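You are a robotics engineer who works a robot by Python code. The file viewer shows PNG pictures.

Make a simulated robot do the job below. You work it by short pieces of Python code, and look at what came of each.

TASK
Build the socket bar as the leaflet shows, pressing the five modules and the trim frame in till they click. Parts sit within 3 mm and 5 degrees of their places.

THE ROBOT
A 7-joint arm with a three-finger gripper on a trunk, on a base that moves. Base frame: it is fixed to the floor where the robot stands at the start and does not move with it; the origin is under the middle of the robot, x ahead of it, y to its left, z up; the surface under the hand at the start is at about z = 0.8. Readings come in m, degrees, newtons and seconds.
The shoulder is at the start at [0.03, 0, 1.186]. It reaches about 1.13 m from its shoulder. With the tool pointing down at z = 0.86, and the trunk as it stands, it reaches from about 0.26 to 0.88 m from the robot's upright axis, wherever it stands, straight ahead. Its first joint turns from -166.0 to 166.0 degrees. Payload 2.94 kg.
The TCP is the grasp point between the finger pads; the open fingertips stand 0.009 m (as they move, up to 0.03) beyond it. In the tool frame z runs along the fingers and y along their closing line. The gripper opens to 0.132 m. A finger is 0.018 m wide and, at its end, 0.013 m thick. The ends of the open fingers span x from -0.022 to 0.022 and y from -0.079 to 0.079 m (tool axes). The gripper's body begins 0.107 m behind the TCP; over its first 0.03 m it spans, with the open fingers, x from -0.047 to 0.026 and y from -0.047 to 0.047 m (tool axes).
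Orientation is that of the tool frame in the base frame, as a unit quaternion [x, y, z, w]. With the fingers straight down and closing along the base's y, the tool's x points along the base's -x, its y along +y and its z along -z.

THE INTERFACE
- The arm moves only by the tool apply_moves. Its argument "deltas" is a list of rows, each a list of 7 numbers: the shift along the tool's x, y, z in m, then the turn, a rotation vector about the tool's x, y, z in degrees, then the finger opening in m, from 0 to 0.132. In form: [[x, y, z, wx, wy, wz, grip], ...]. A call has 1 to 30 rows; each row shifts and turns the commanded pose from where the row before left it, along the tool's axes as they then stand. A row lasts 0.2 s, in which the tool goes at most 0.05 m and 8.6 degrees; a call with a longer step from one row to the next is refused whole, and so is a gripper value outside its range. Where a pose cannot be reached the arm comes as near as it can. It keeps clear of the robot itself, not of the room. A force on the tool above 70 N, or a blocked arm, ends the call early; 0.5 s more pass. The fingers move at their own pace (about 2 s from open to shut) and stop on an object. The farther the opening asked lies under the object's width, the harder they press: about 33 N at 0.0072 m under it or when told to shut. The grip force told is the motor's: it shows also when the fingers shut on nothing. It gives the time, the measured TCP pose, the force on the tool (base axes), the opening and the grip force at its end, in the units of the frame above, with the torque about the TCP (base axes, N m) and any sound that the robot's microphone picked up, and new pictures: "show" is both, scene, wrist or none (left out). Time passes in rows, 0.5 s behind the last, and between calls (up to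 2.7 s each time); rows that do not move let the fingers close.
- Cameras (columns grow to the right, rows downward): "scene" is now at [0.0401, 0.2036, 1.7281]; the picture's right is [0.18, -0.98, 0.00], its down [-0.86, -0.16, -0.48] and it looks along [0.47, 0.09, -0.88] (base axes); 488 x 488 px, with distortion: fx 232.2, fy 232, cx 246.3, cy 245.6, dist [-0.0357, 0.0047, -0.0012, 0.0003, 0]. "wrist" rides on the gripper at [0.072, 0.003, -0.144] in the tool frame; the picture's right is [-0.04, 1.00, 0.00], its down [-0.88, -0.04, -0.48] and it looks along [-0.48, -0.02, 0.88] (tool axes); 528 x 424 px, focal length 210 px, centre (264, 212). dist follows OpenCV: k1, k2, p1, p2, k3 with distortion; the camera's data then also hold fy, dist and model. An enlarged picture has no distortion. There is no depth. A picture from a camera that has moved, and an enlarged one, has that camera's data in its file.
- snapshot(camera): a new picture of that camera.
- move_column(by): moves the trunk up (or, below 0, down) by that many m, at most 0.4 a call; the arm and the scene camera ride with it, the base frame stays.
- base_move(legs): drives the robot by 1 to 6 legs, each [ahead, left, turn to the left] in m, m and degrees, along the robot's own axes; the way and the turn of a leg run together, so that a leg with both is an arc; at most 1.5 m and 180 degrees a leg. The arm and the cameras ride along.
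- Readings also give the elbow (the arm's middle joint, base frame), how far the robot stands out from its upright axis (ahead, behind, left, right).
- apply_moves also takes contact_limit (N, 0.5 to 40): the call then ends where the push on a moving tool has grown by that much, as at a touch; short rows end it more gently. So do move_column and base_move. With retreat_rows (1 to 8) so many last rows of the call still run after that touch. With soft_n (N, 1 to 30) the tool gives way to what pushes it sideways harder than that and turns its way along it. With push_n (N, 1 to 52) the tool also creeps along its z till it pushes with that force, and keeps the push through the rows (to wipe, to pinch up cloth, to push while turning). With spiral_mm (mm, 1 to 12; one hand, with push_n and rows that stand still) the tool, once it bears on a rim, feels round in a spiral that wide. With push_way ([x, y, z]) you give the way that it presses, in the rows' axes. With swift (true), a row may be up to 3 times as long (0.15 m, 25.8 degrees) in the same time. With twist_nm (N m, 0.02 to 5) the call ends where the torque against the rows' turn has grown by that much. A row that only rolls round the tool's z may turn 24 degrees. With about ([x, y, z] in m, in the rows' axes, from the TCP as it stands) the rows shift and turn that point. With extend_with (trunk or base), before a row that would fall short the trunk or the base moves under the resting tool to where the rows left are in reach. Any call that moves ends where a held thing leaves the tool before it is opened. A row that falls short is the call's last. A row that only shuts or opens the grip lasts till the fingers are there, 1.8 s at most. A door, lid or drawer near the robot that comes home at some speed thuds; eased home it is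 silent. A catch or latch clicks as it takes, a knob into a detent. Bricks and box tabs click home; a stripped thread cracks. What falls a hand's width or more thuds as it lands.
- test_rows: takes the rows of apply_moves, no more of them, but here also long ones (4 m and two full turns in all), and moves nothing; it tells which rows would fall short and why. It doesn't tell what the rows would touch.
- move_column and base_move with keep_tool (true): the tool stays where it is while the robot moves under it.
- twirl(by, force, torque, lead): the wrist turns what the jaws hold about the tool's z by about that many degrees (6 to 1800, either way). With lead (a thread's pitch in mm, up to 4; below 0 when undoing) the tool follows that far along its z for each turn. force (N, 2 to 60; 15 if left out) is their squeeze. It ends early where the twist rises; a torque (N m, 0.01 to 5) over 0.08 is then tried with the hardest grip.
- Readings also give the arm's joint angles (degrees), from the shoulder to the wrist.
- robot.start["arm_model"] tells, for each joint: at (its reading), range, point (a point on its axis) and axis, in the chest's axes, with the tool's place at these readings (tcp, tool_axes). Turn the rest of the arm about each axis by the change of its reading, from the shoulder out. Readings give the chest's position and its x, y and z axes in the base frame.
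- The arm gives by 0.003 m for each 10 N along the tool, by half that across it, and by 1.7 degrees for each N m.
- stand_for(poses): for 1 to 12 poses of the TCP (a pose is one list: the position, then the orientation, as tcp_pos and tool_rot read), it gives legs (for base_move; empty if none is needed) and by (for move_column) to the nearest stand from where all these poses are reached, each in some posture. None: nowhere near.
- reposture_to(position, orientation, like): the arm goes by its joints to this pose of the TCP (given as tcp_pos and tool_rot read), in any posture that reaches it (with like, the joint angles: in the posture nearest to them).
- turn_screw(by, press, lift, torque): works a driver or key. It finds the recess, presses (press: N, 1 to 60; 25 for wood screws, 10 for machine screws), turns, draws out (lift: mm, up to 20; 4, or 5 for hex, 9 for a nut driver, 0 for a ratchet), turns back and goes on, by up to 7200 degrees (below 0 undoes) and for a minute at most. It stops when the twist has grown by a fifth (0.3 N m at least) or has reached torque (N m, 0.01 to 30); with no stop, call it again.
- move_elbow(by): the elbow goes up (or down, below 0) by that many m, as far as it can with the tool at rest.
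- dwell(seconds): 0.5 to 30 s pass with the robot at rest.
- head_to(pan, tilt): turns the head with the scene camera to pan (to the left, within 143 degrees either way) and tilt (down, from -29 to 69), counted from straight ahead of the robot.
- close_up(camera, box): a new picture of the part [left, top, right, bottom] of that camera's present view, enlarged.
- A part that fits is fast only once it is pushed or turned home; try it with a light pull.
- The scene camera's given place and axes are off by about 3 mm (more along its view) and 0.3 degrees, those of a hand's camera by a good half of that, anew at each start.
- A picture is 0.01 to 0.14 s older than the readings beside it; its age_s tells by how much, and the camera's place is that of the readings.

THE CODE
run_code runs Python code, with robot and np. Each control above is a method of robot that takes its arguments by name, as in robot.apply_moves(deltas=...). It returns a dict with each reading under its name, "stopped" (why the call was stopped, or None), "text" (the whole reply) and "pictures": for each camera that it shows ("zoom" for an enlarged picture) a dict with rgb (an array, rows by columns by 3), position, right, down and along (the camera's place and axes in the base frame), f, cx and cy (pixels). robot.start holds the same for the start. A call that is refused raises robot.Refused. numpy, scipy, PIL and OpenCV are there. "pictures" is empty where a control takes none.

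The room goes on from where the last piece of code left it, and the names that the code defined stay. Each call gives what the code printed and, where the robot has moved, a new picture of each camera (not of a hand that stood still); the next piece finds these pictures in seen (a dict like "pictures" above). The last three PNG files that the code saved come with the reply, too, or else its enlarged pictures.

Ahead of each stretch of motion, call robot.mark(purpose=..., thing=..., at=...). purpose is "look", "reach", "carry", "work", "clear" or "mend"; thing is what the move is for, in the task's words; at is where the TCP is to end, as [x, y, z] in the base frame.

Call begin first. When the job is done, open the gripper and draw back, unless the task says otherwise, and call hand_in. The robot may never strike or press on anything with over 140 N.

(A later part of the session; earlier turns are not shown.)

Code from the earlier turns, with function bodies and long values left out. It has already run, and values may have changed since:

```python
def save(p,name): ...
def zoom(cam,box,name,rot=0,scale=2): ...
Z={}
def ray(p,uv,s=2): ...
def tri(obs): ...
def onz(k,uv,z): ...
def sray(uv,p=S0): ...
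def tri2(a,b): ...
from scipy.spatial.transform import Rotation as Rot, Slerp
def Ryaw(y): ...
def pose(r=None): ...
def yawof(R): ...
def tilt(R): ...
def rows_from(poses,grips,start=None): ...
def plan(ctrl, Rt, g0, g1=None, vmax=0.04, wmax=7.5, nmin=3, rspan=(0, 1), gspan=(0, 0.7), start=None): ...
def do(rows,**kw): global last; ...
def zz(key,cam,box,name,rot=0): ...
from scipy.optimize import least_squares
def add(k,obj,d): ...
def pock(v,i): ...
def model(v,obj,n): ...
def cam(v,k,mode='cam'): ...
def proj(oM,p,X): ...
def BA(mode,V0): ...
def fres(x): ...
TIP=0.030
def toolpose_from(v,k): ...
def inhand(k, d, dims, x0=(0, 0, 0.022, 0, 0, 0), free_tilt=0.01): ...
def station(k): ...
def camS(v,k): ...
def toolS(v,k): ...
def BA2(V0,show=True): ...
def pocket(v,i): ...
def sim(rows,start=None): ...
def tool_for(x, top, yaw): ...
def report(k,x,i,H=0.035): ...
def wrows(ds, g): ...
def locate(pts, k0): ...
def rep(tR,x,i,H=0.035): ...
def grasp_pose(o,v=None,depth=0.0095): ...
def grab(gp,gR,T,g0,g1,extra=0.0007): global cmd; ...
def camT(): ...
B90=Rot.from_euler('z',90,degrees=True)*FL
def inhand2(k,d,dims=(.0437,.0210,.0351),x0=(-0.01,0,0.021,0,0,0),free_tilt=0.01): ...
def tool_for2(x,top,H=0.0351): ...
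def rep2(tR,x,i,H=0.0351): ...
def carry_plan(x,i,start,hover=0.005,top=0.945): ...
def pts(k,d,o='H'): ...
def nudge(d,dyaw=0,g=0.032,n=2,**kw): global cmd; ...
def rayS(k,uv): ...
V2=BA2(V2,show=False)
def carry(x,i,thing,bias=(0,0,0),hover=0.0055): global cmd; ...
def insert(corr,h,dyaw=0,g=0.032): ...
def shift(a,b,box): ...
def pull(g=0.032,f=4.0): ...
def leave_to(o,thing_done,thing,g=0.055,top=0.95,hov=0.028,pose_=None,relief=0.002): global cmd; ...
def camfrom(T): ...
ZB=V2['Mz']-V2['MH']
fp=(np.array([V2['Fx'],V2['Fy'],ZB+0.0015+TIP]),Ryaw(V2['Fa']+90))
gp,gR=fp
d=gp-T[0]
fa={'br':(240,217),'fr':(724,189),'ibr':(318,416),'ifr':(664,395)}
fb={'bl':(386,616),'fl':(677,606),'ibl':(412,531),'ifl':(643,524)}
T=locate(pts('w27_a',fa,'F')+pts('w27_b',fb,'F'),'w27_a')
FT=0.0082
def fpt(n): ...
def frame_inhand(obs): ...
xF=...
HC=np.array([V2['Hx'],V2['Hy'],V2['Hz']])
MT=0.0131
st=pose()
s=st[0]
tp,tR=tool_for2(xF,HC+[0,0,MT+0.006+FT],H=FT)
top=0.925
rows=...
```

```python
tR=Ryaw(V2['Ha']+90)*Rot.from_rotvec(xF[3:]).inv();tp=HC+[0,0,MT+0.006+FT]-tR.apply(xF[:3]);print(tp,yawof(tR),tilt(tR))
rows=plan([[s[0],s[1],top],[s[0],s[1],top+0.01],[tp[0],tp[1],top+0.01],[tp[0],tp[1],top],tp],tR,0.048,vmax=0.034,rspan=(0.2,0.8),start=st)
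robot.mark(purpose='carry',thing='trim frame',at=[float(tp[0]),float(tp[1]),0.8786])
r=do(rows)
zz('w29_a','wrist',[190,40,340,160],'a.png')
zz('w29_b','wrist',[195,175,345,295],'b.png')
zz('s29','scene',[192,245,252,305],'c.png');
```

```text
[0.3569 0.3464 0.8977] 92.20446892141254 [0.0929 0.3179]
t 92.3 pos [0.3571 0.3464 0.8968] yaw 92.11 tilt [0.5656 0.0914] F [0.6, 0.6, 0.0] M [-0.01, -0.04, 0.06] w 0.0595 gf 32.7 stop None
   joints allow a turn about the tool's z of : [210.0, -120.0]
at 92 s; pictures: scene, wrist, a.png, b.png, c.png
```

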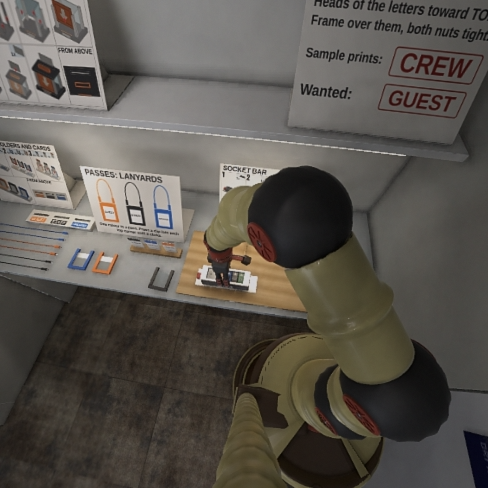

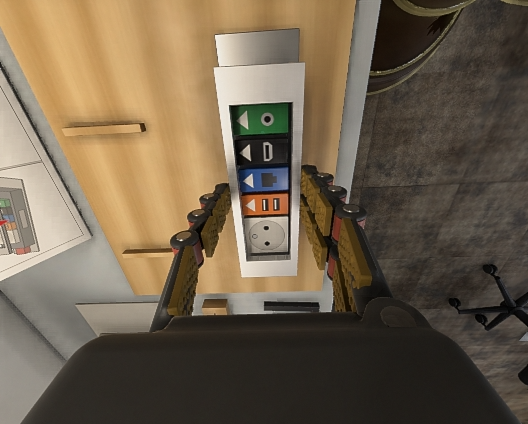

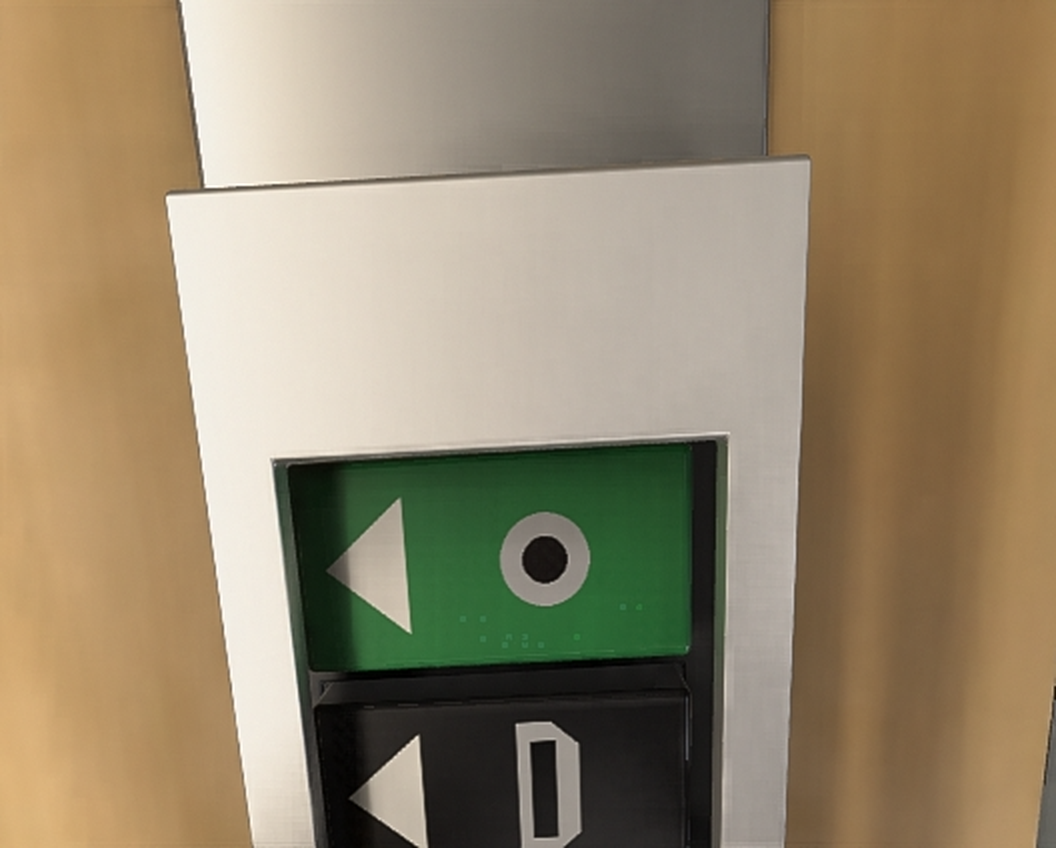

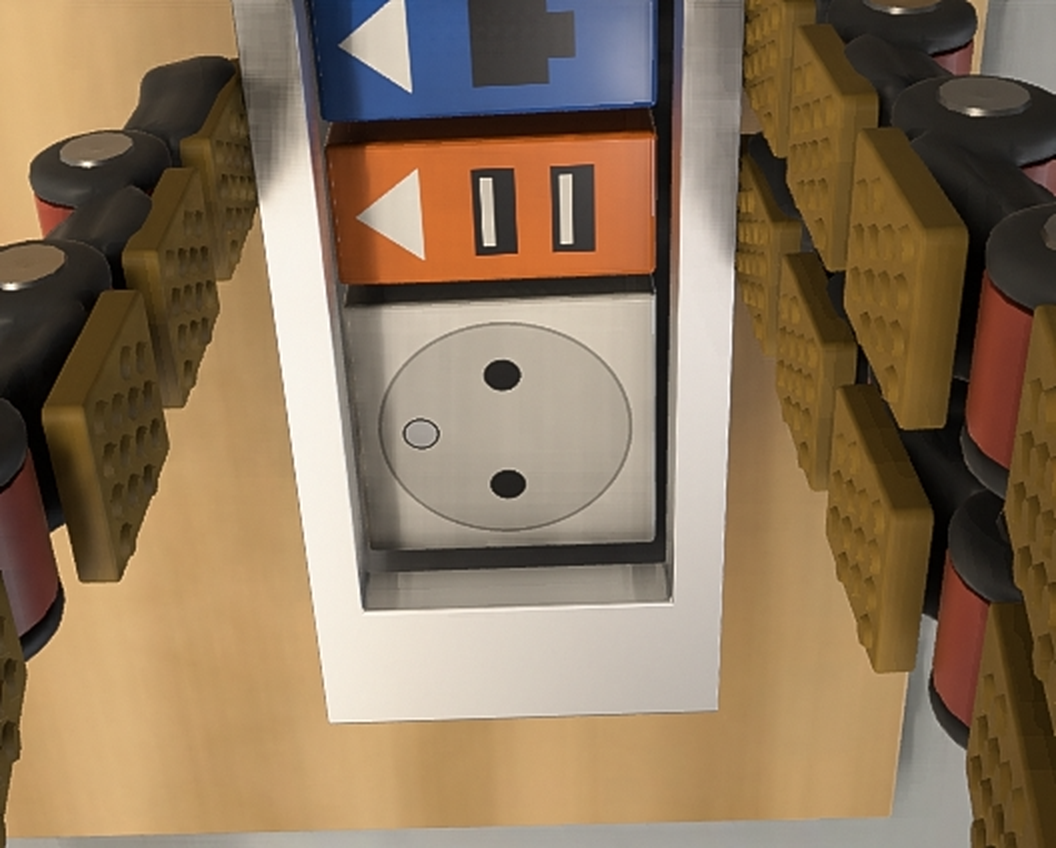

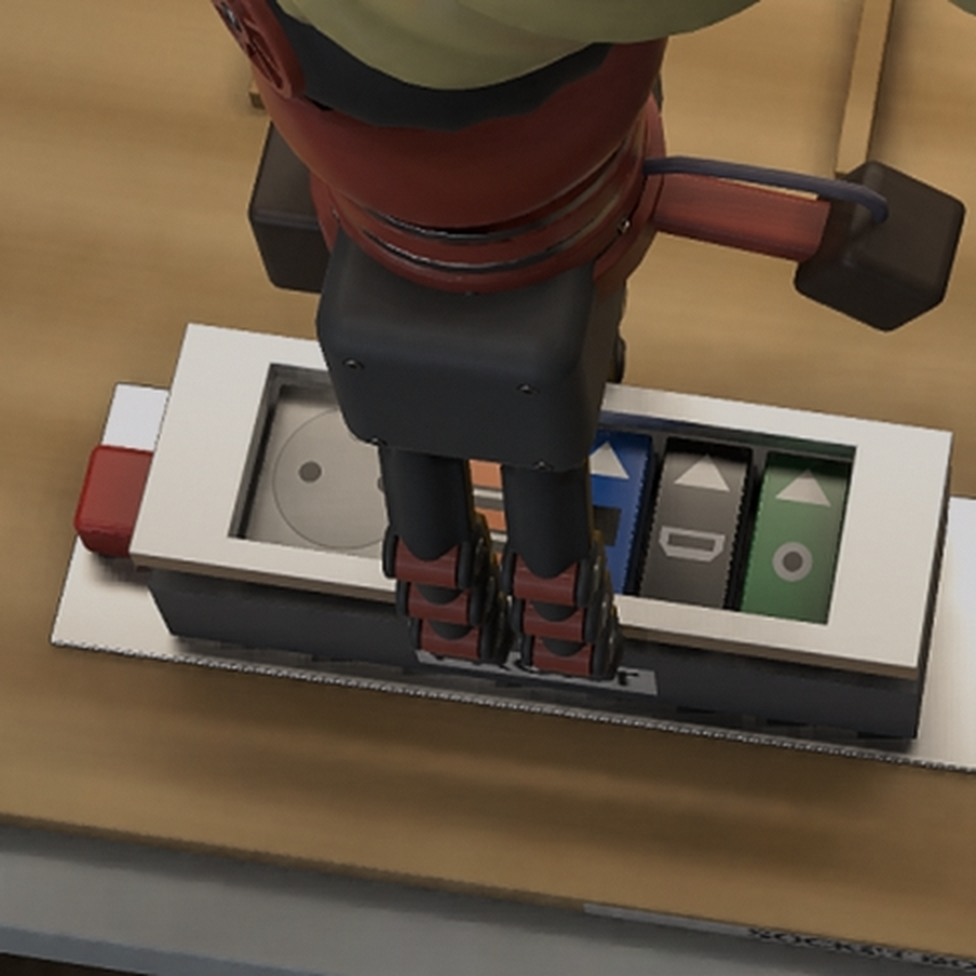

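```python
_model=model
def model(v,obj,n):
    if obj!='M': return _model(v,obj,n)
    i=int(n[0]);sx=1 if n[1]=='b' else -1;sy=1 if n[2]=='l' else -1
    a=np.radians(v['Ha']);q=np.array([sx*.0436/2,sy*(.0437 if i==0 else .0209)/2])
    return pocket(v,i)+[np.cos(a)*q[0]-np.sin(a)*q[1],np.sin(a)*q[0]+np.cos(a)*q[1],MT]
def frame_report(obs,k0):
    T=locate(obs,k0);t,R=T;Rm=R*Rot.from_rotvec(xF[3:])*B90;c=t+R.apply(xF[:3])
    eu=Rm.as_euler('zyx',degrees=True)
    print('frame centre - housing',c-HC,'underside over module tops %.4f'%(c[2]-FT-HC[2]-MT),'yaw err %.2f'%(eu[0]-V2['Ha']),'tilt',eu[1:])
    o,M=camfrom(T)
    for k,_,n,uv in obs:
        p=Z[k];d=M@np.array([(uv[0]/2-p['cx'])/p['f'],(uv[1]/2-p['cy'])/p['f'],1]);X=o+d*(HC[2]+MT-o[2])/d[2]
        b=c+Rm.apply([0,0,-FT]);q=Rot.from_euler('z',-eu[0],degrees=True).apply(X-b)
        print(n,'gap %s %.1f'%(n[1],1000*(V2['FiW']/2-abs(q[0]))),'along %.1f'%(1000*q[1]),end=' | ')
    print('half window %.1f'%(500*V2['FiL']));return c-HC,eu[0]-V2['Ha']
obs=pts('w29_a',{'4fl':(691,657),'4bl':(311,673),'3br':(314,706),'3fr':(690,690)},'M')+pts('w29_b',{'2bl':(325,122),'2fl':(655,107),'1br':(327,145),'1fr':(654,131),'1fl':(655,273),'1bl':(342,285),'0br':(344,307),'0fr':(654,293),'0fl':(654,541),'0bl':(370,549)},'M')
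e,ye=frame_report(obs,'w29_a')
```

```text
tool [0.3555 0.3462 0.8964] yaw 91.94 tilt [0.5861 0.1403] res [ 0.1 -2.1  1.1  1.   1.8  2.4  0.8 -0.3 -2.1 -1.8 -0.2 -1.3 -1.3  1.2  0.5  1.2 -0.6 -1.4 -0.9 -1.2 -0.4 -0.1  0.1  1.5 -0.4 -0.1  0.9  0.8 -1.
 -0.1 -0.3  0.4 -0.1 -1.2]
frame centre - housing [-0.0011 -0.0003  0.026 ] underside over module tops 0.0047 yaw err -0.27 tilt [-0.4917 -0.1772]
4fl gap f 2.3 along -50.0 | 4bl gap b -0.5 along -50.2 | 3br gap b -0.5 along -46.5 | 3fr gap f 2.4 along -46.4 | 2bl gap b 0.2 along -0.2 | 2fl gap f 2.1 along -0.5 | 1br gap b 0.2 along 3.1 | 1fr gap f 2.2 along 2.9 | 1fl gap f 1.9 along 24.3 | 1bl gap b 0.2 along 24.5 | 0br gap b 0.1 along 28.1 | 0fr gap f 2.0 along 27.5 | 0fl gap f 1.7 along 71.6 | 0bl gap b 0.1 along 71.5 | half window 72.6
at 92 s; pictures: none, as the robot has not moved
```

```python
nudge([0.001,0.0003,-0.0015],dyaw=0.25,g=0.048)
zz('w30_a','wrist',[200,85,330,189],'a.png')
zz('w30_b','wrist',[200,170,330,274],'b.png');
```

```text
t 92.9 pos [0.3584 0.3483 0.8945] yaw 92.11 tilt [0.4831 0.171 ] F [0.3, 0.3, -0.7] M [-0.04, 0.0, -0.03] w 0.0595 gf 32.6 stop None
   joints allow a turn about the tool's z of : [210.0, -120.0]
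at 93 s; pictures: scene, wrist, a.png, b.png
```

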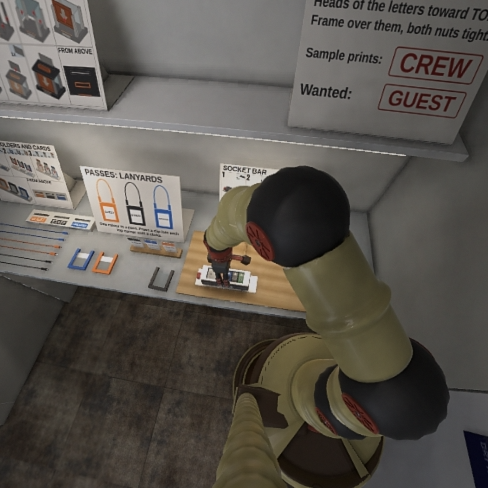

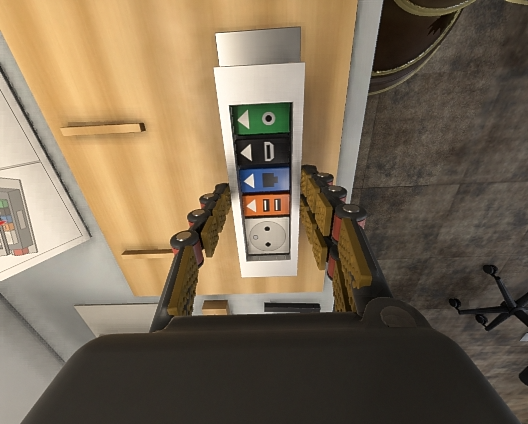

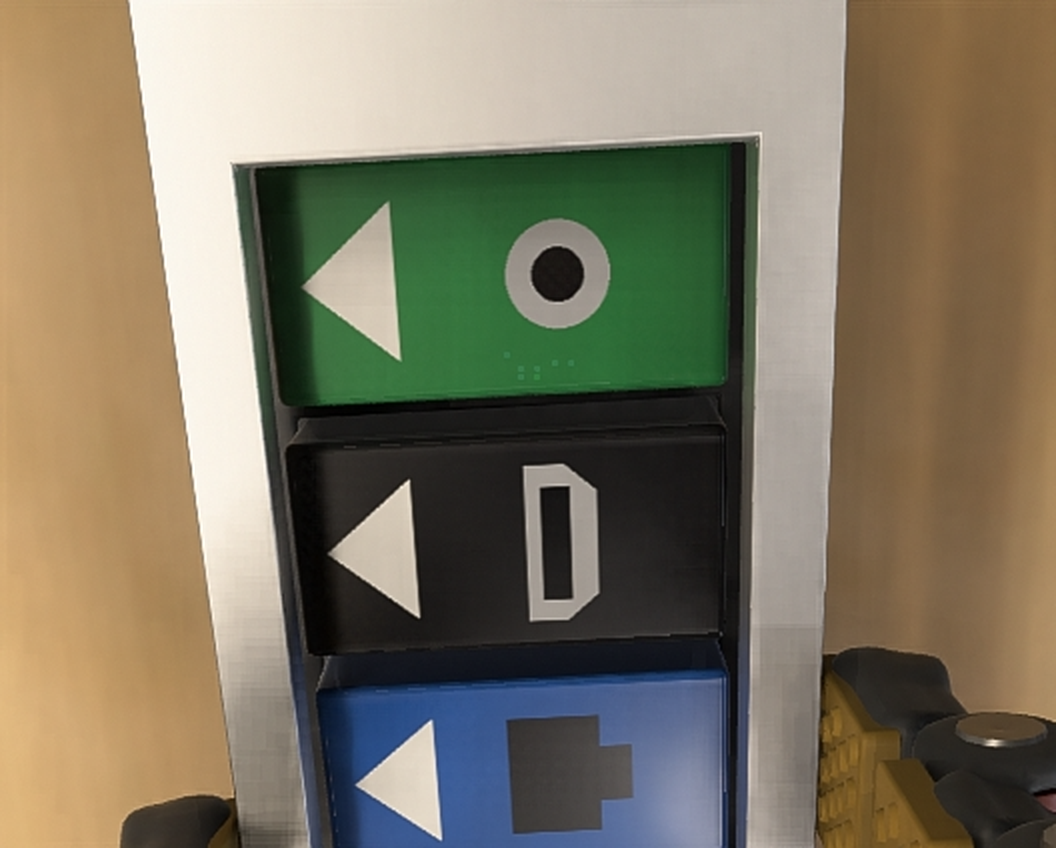

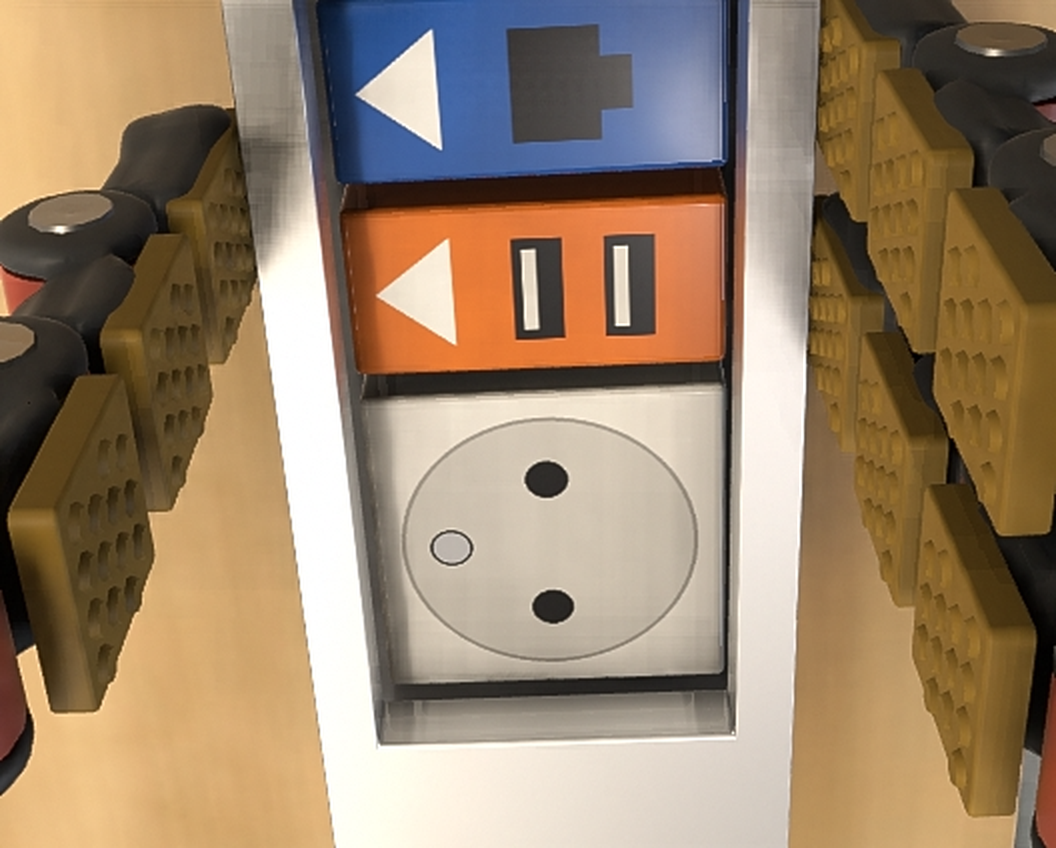

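```python
obs=pts('w30_a',{'4fl':(729,386),'4bl':(280,407),'3br':(285,446),'3fr':(726,427),'3bl':(308,657),'3fl':(724,637),'2br':(316,690),'2fr':(729,671)},'M')+pts('w30_b',{'2bl':(338,184),'2fl':(728,165),'1br':(341,211),'1fr':(726,194),'1fl':(725,360),'1bl':(358,376),'0br':(361,400),'0fr':(725,383),'0fl':(723,674),'0bl':(394,686)},'M')
e,ye=frame_report(obs,'w30_a')
```

```text
tool [0.3565 0.3471 0.8933] yaw 91.83 tilt [0.4809 0.2   ] res [-0.9 -2.1  1.8  0.7  1.6  2.3  1.3 -1.6  2.1 -1.   2.1 -1.6 -0.9  1.2 -1.9  0.1 -1.8 -1.3 -1.7 -0.4 -1.3  2.2 -0.3  1.9 -0.  -1.  -0.3 -1.6 -0.2
  1.  -0.1  2.6  0.4 -0.5 -0.5 -0.9 -1.3 -0.8 -0.8  0.2  0.  -1.9]
frame centre - housing [-0.0002  0.0007  0.0229] underside over module tops 0.0016 yaw err -0.38 tilt [-0.3859 -0.1173]
4fl gap f 1.4 along -50.9 | 4bl gap b 0.3 along -51.0 | 3br gap b 0.4 along -47.3 | 3fr gap f 1.6 along -47.1 | 3bl gap b 0.4 along -26.0 | 3fl gap f 1.6 along -26.2 | 2br gap b 0.9 along -22.4 | 2fr gap f 1.0 along -22.6 | 2bl gap b 1.1 along -1.2 | 2fl gap f 0.9 along -1.6 | 1br gap b 1.1 along 2.2 | 1fr gap f 1.1 along 1.9 | 1fl gap f 1.0 along 23.3 | 1bl gap b 1.0 along 23.7 | 0br gap b 1.1 along 27.0 | 0fr gap f 0.9 along 26.4 | 0fl gap f 0.7 along 70.7 | 0bl gap b 1.4 along 71.1 | half window 72.6
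at 93 s; pictures: none, as the robot has not moved
```

```python
robot.mark(purpose='work',thing='trim frame',at=[0.3567,0.3466,0.8786])
g=0.048;z0=pose()[0][2];h=0.0016
ds=[[0.0,-0.0005,0.0],[0,0,-0.0007],[0,0,-0.0013],[0,0,-0.002],[0,0,-0.0025],[0,0,-0.0025],[0,0,-0.002]]
rows=wrows(ds,g);rows[0][5]=-0.3
r=do(rows,contact_limit=5)
d=z0-pose()[0][2]-h;print('below module tops %.4f'%d)
zz('w31_a','wrist',[200,85,330,189],'a.png')
zz('w31_b','wrist',[200,180,330,284],'b.png')
zz('s31','scene',[192,245,252,305],'c.png');
```

```text
t 94.7 pos [0.3573 0.3468 0.8824] yaw 92.59 tilt [0.648  0.0147] F [3.0, 0.5, 0.5] M [-0.03, -0.09, 0.02] w 0.0595 gf 32.6 stop None
   joints allow a turn about the tool's z of : [210.0, -120.0]
below module tops 0.0105
at 95 s; pictures: scene, wrist, a.png, b.png, c.png
```

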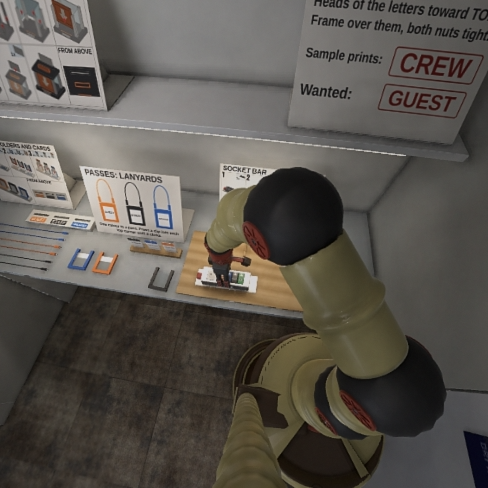

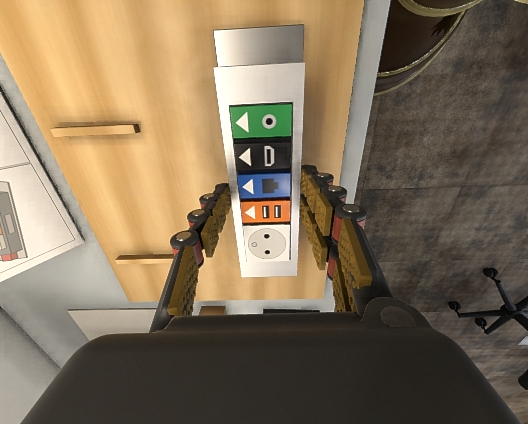

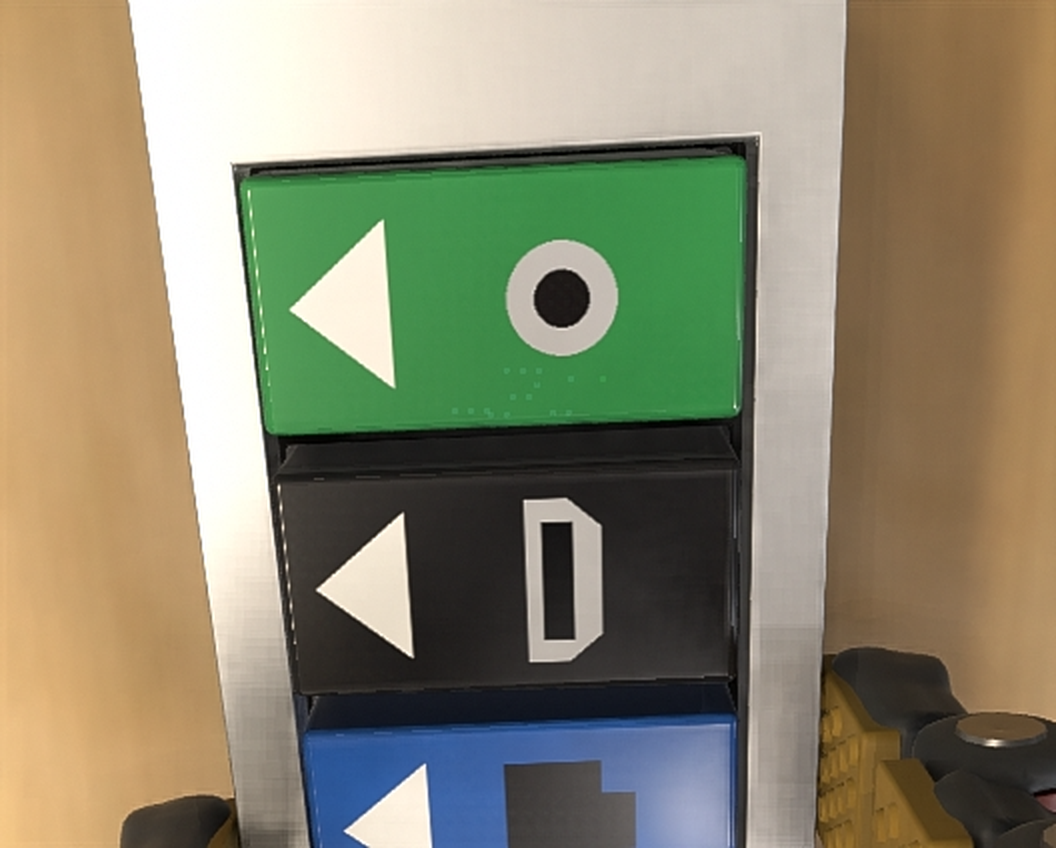

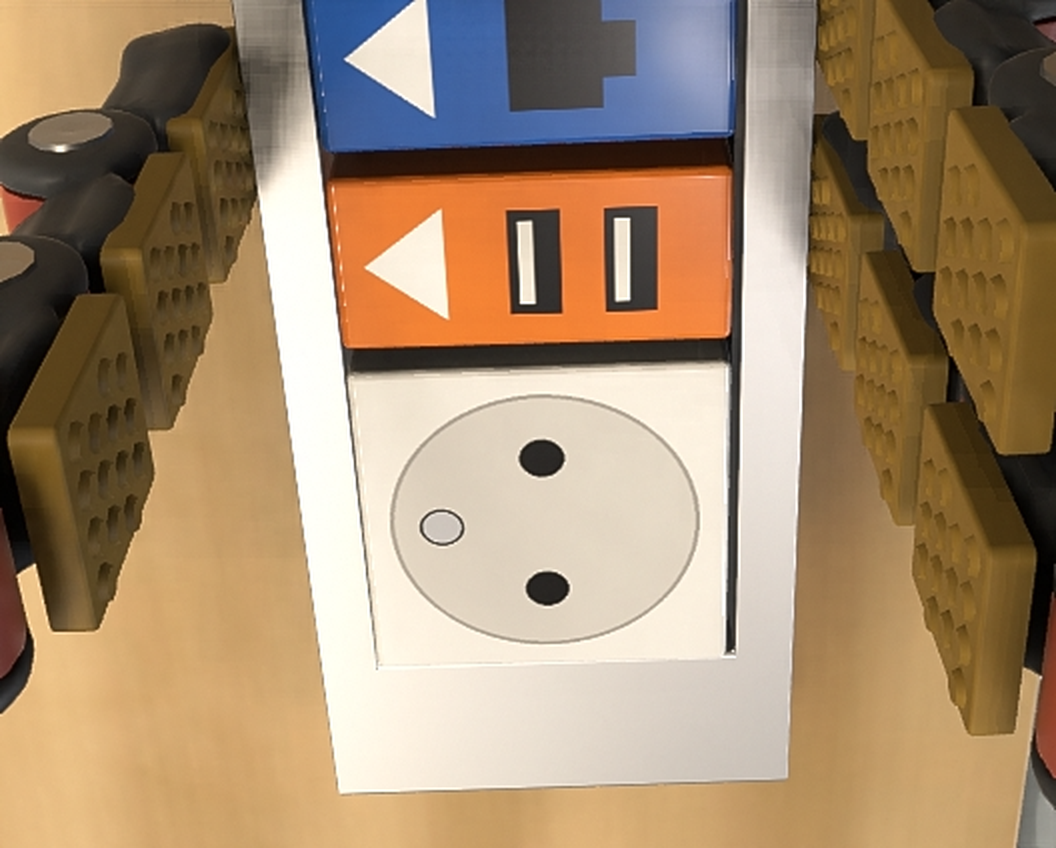

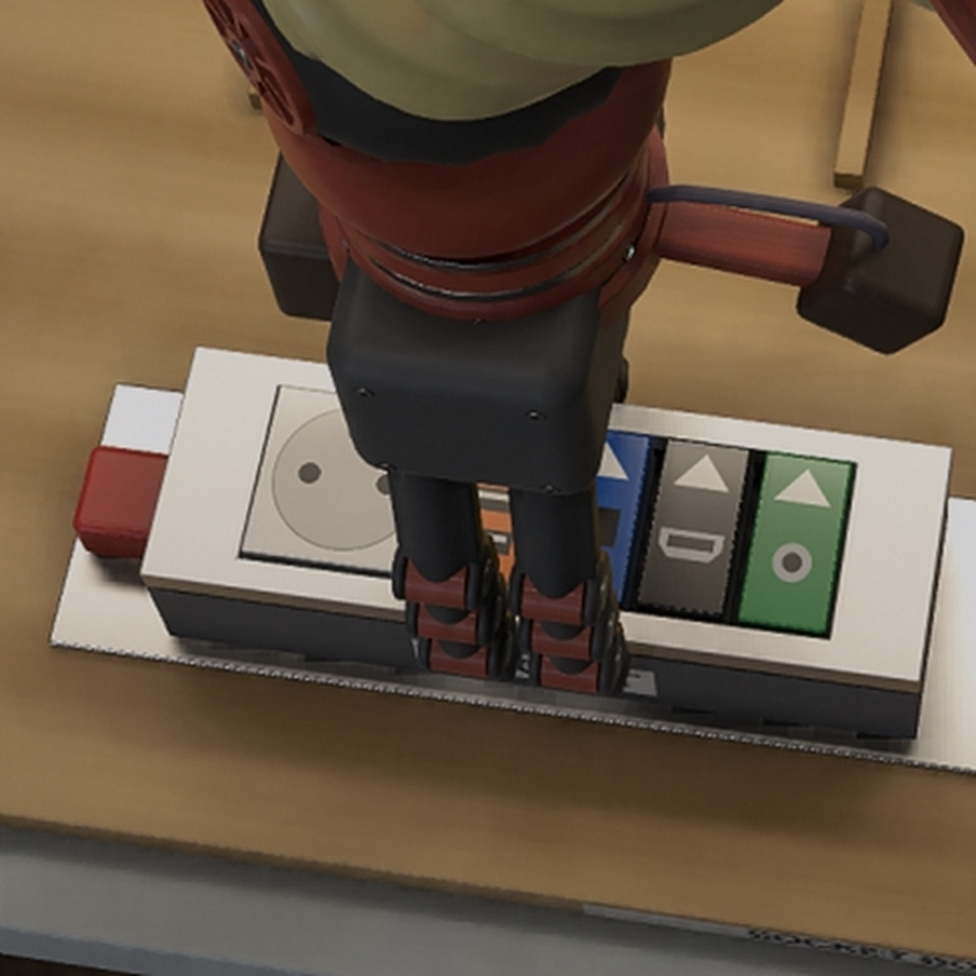

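```python
r=do([[0,0,0,0,0,0,0.048]]*6,push_n=22)
print('below module tops %.4f'%(z0-pose()[0][2]-h))
zz('w32_a','wrist',[200,85,330,189],'a.png')
zz('w32_b','wrist',[200,180,330,284],'b.png')
zz('s32','scene',[192,245,252,305],'c.png');
```

```text
t 96.1 pos [0.3593 0.3469 0.8788] yaw 92.68 tilt [-0.0038  0.1621] F [-0.5, -3.7, 23.9] M [-0.05, 0.35, 0.02] w 0.0595 gf 32.6 stop None
   mean force : [1.49, -2.09, 15.43]
   joints allow a turn about the tool's z of : [210.0, -120.0]
   heard : snap
below module tops 0.0141
at 96 s; pictures: scene, wrist, a.png, b.png, c.png
```

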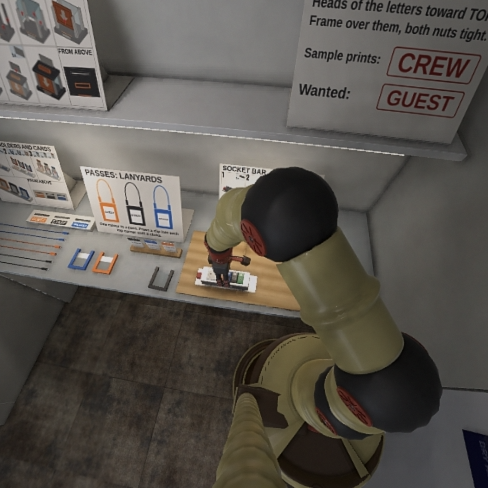

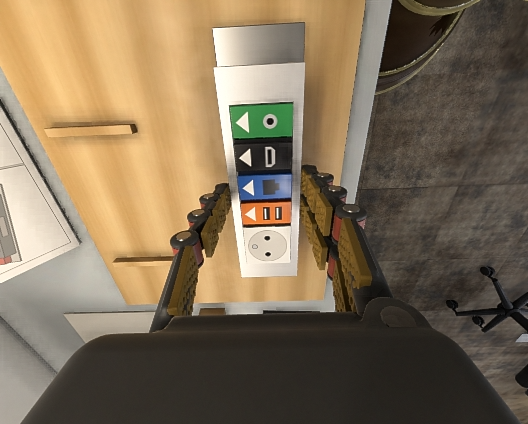

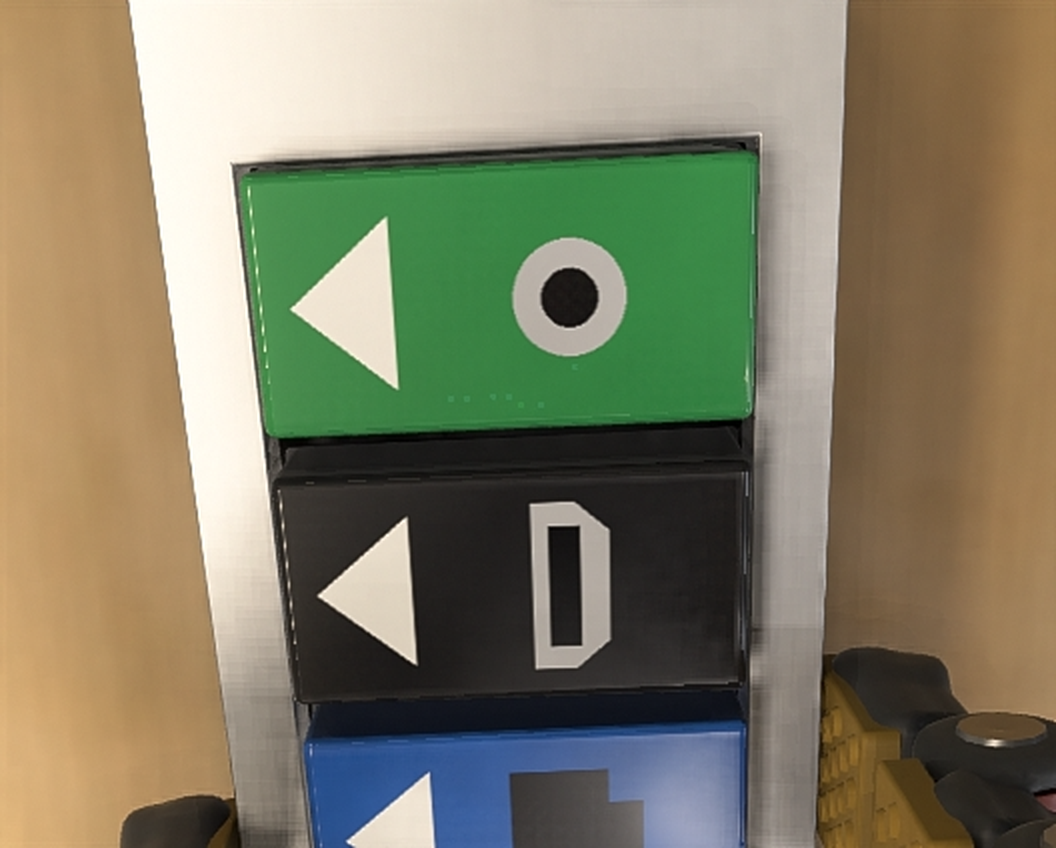

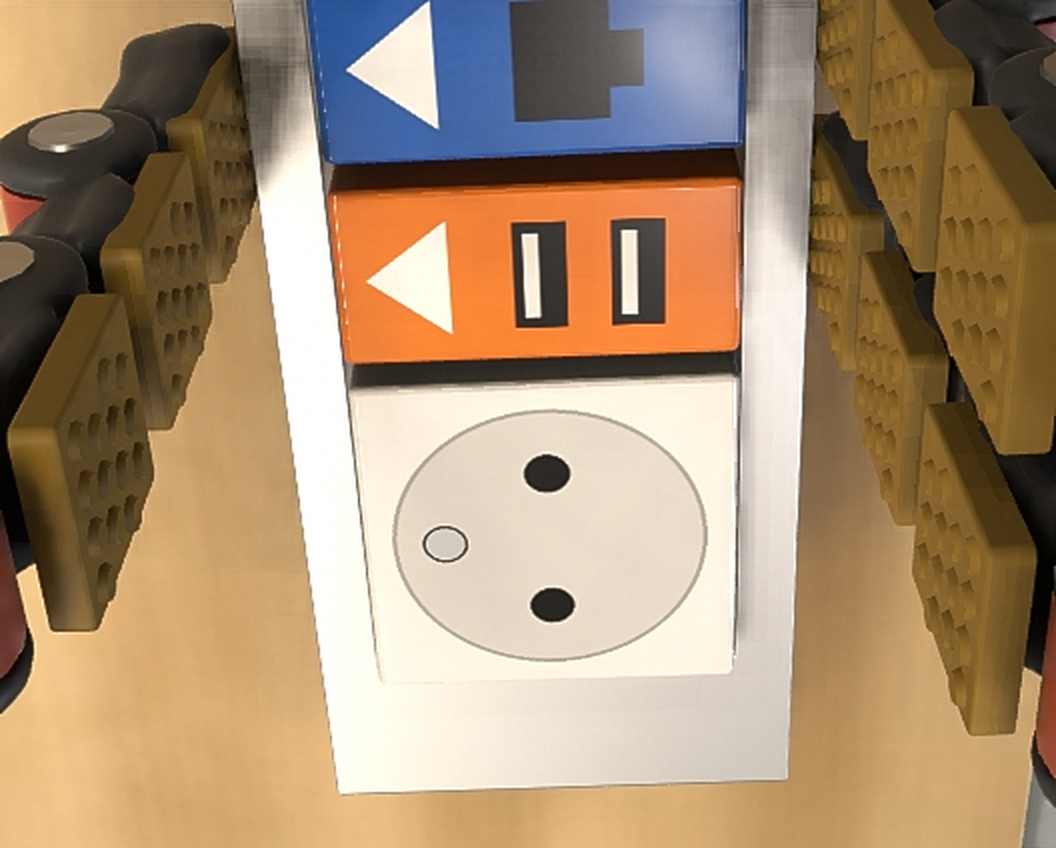

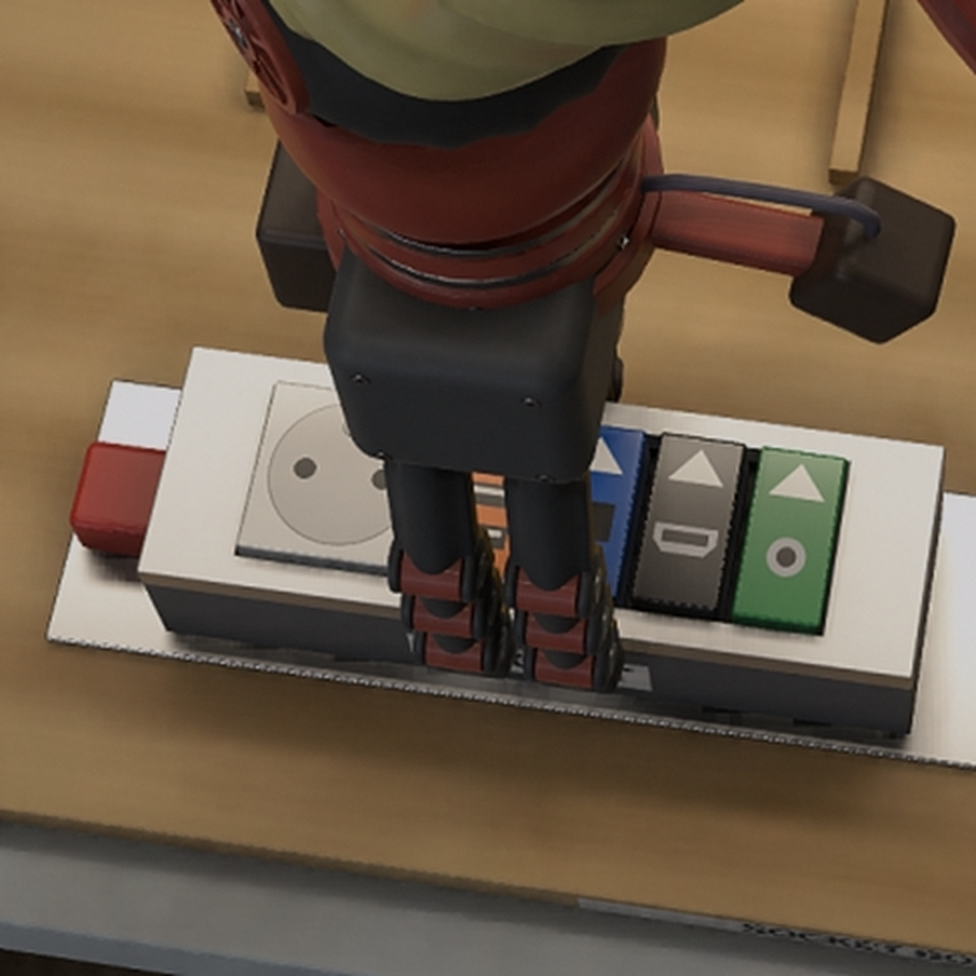

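```python
r=pull(g=0.048,f=1.2)
zz('w33_a','wrist',[200,85,330,189],'a.png')
zz('w33_b','wrist',[200,180,330,284],'b.png')
print('green',shift('w32_a','w33_a',(135,100,330,205)),'socket',shift('w32_b','w33_b',(200,210,350,325)))
```

```text
t 97.4 pos [0.3578 0.3467 0.8792] yaw 92.59 tilt [0.5651 0.0938] F [4.7, 1.4, -5.2] M [0.05, -0.06, 0.0] w 0.0595 gf 33.3 stop None
   mean force : [4.53, 1.23, -5.66]
   joints allow a turn about the tool's z of : [210.0, -120.0]
green (np.int64(0), np.int64(0), np.float32(0.99797356)) socket (np.int64(0), np.int64(0), np.float32(0.99726605))
at 97 s; pictures: scene, wrist, a.png, b.png
```

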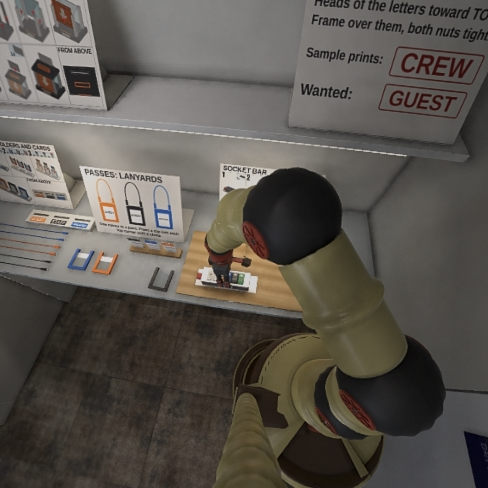

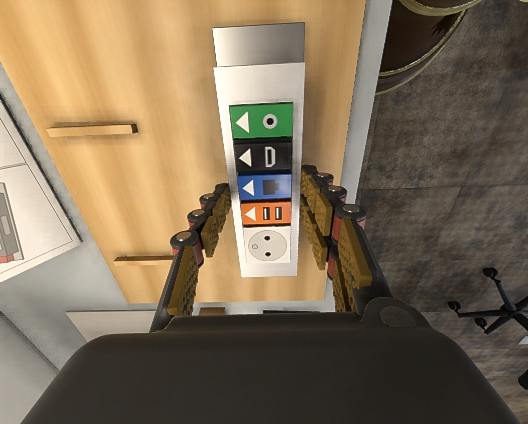

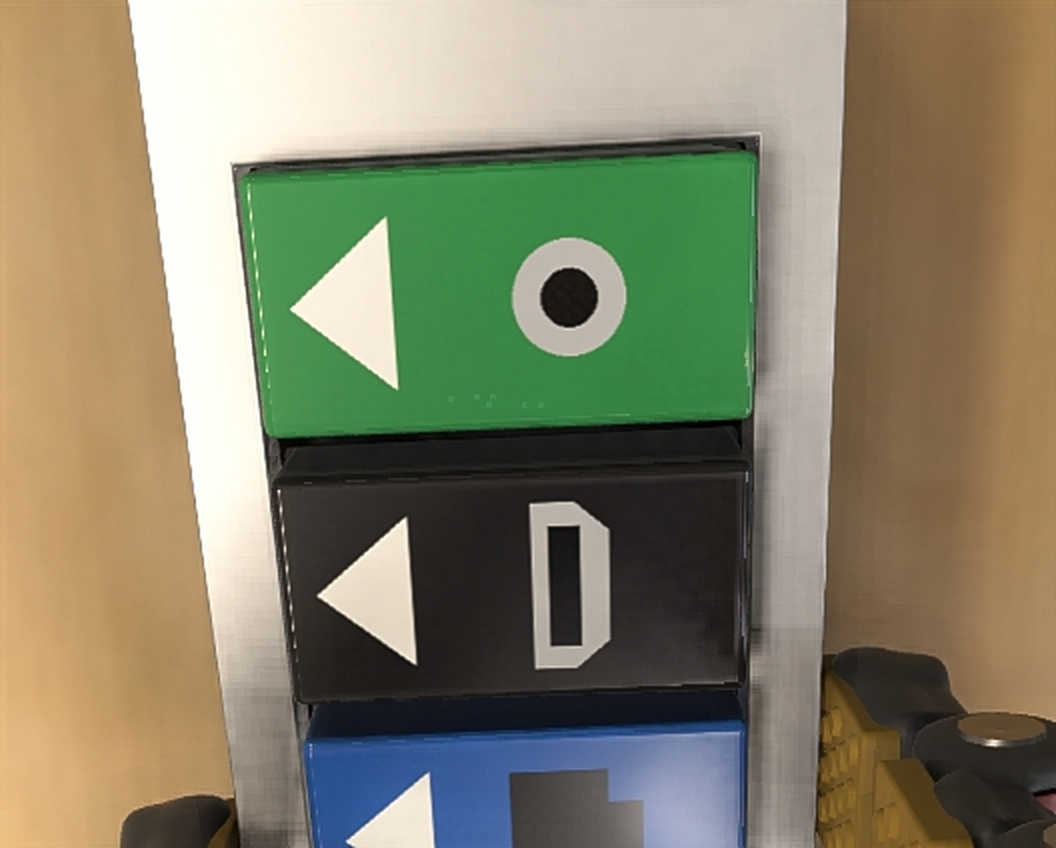

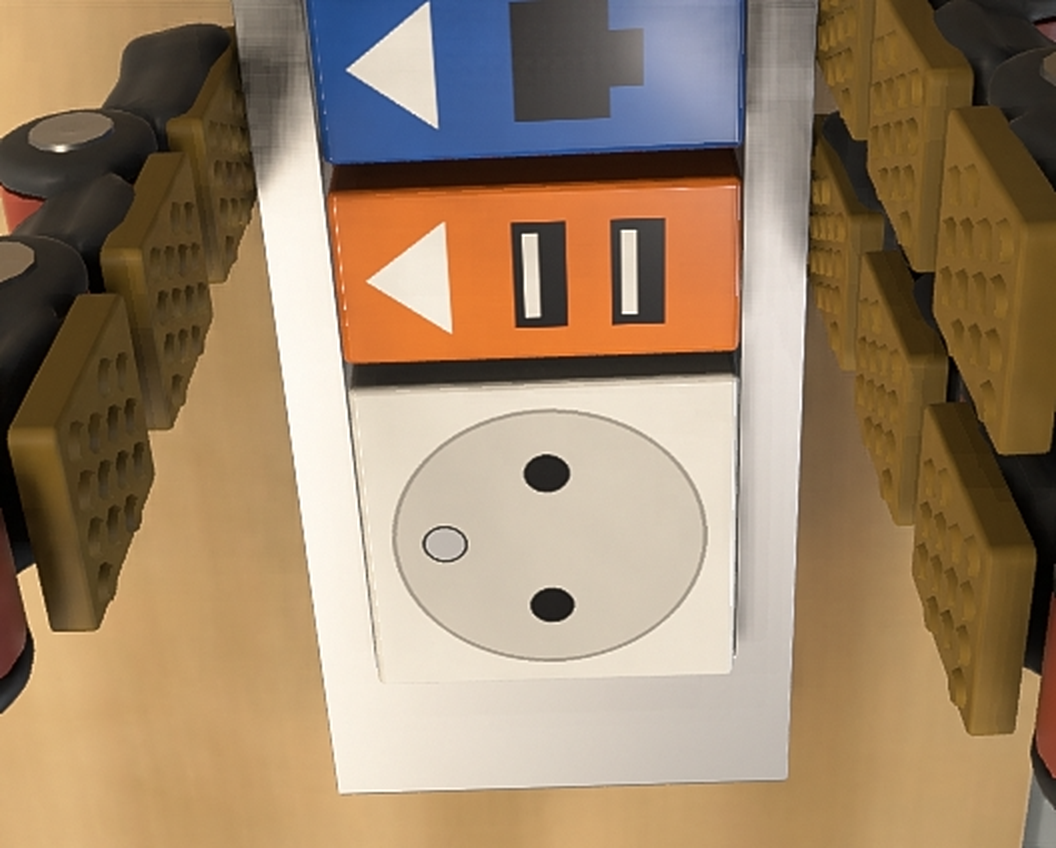

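```python
end=np.array([0.45,0.30,0.99])
robot.mark(purpose='clear',thing='trim frame',at=end.tolist())
do([[0,0,0.002,0,0,0,0.061],[0,0,0,0,0,0,0.074]])
s=pose()[0]
rows=plan([[s[0],s[1],0.96],end],Ryaw(92.4),0.074,0.125,vmax=0.035,gspan=(0.1,0.7))
r=do(rows)
zz('s34','scene',[192,245,256,309],'a.png')
zz('w34','wrist',[235,105,435,266],'b.png');
```

```text
t 98.7 pos [0.3572 0.3444 0.8791] yaw 92.59 tilt [0.5651 0.0938] F [-1.1, -0.3, 0.4] M [-0.01, 0.02, -0.02] w 0.0737 gf 0.0 stop None
   joints allow a turn about the tool's z of : [210.0, -120.0]
t 100.5 pos [0.4513 0.3025 0.9905] yaw 92.76 tilt [-0.2449  0.0752] F [0.8, -0.5, 0.1] M [0.01, 0.03, -0.03] w 0.1246 gf 0.0 stop None
   joints allow a turn about the tool's z of : [230.0, -110.0]
at 100 s; pictures: scene, wrist, a.png, b.png
```

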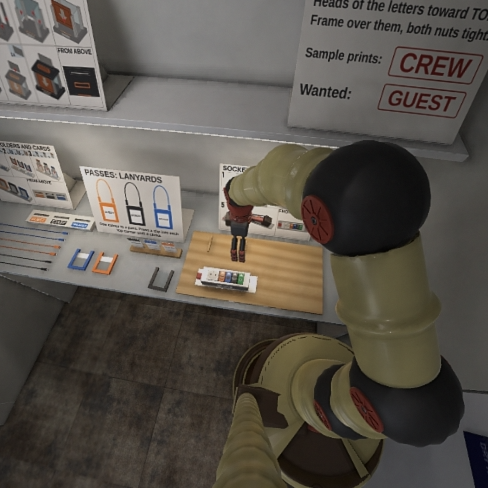

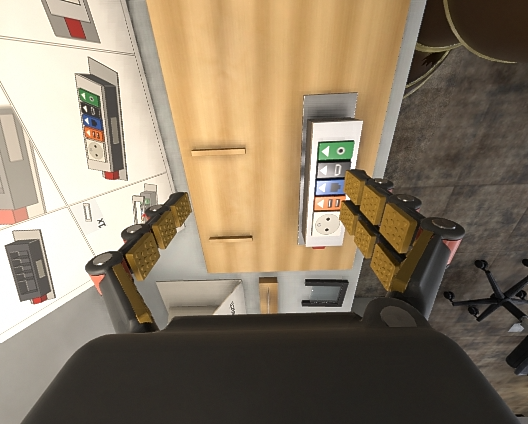

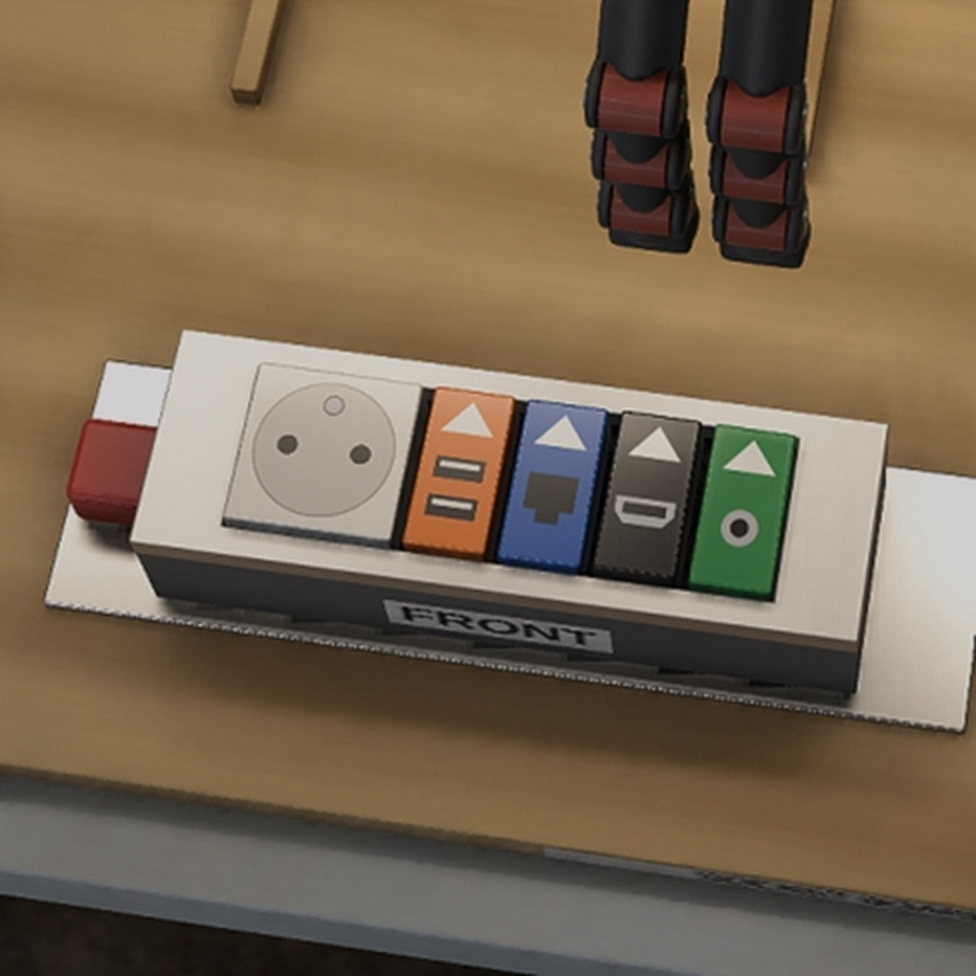

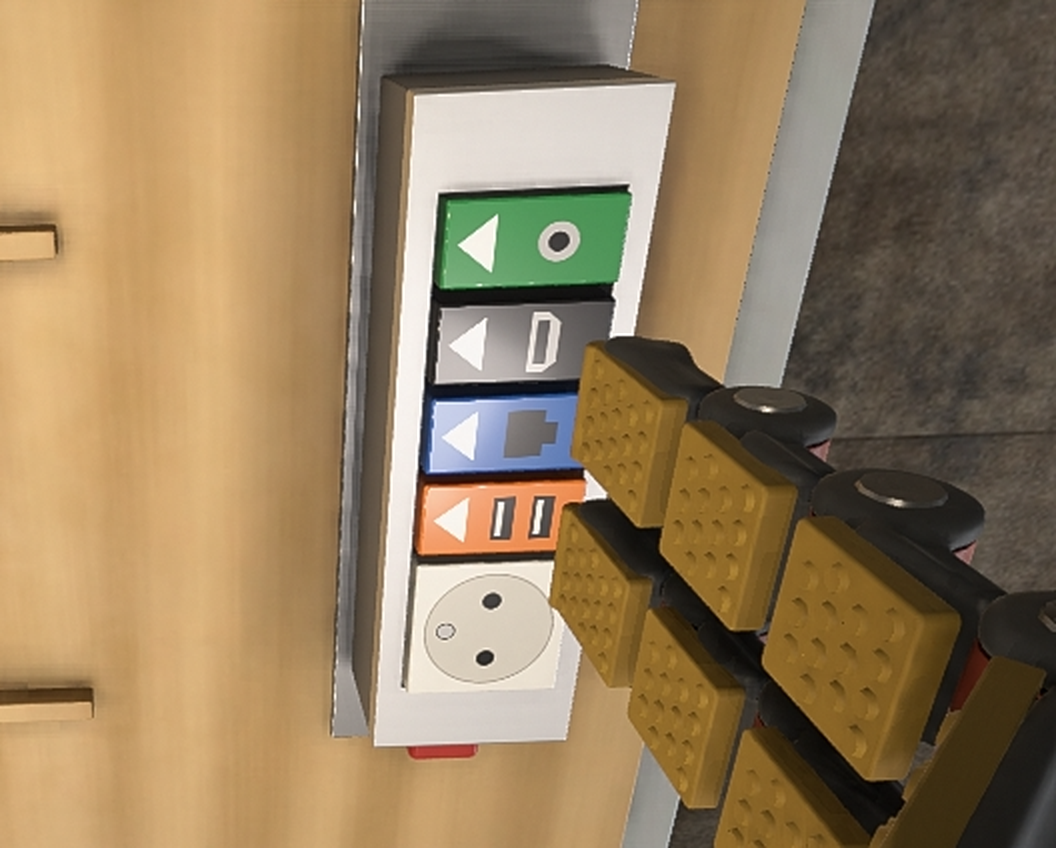

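Request:
hand_in()

```text
Handed in.
```

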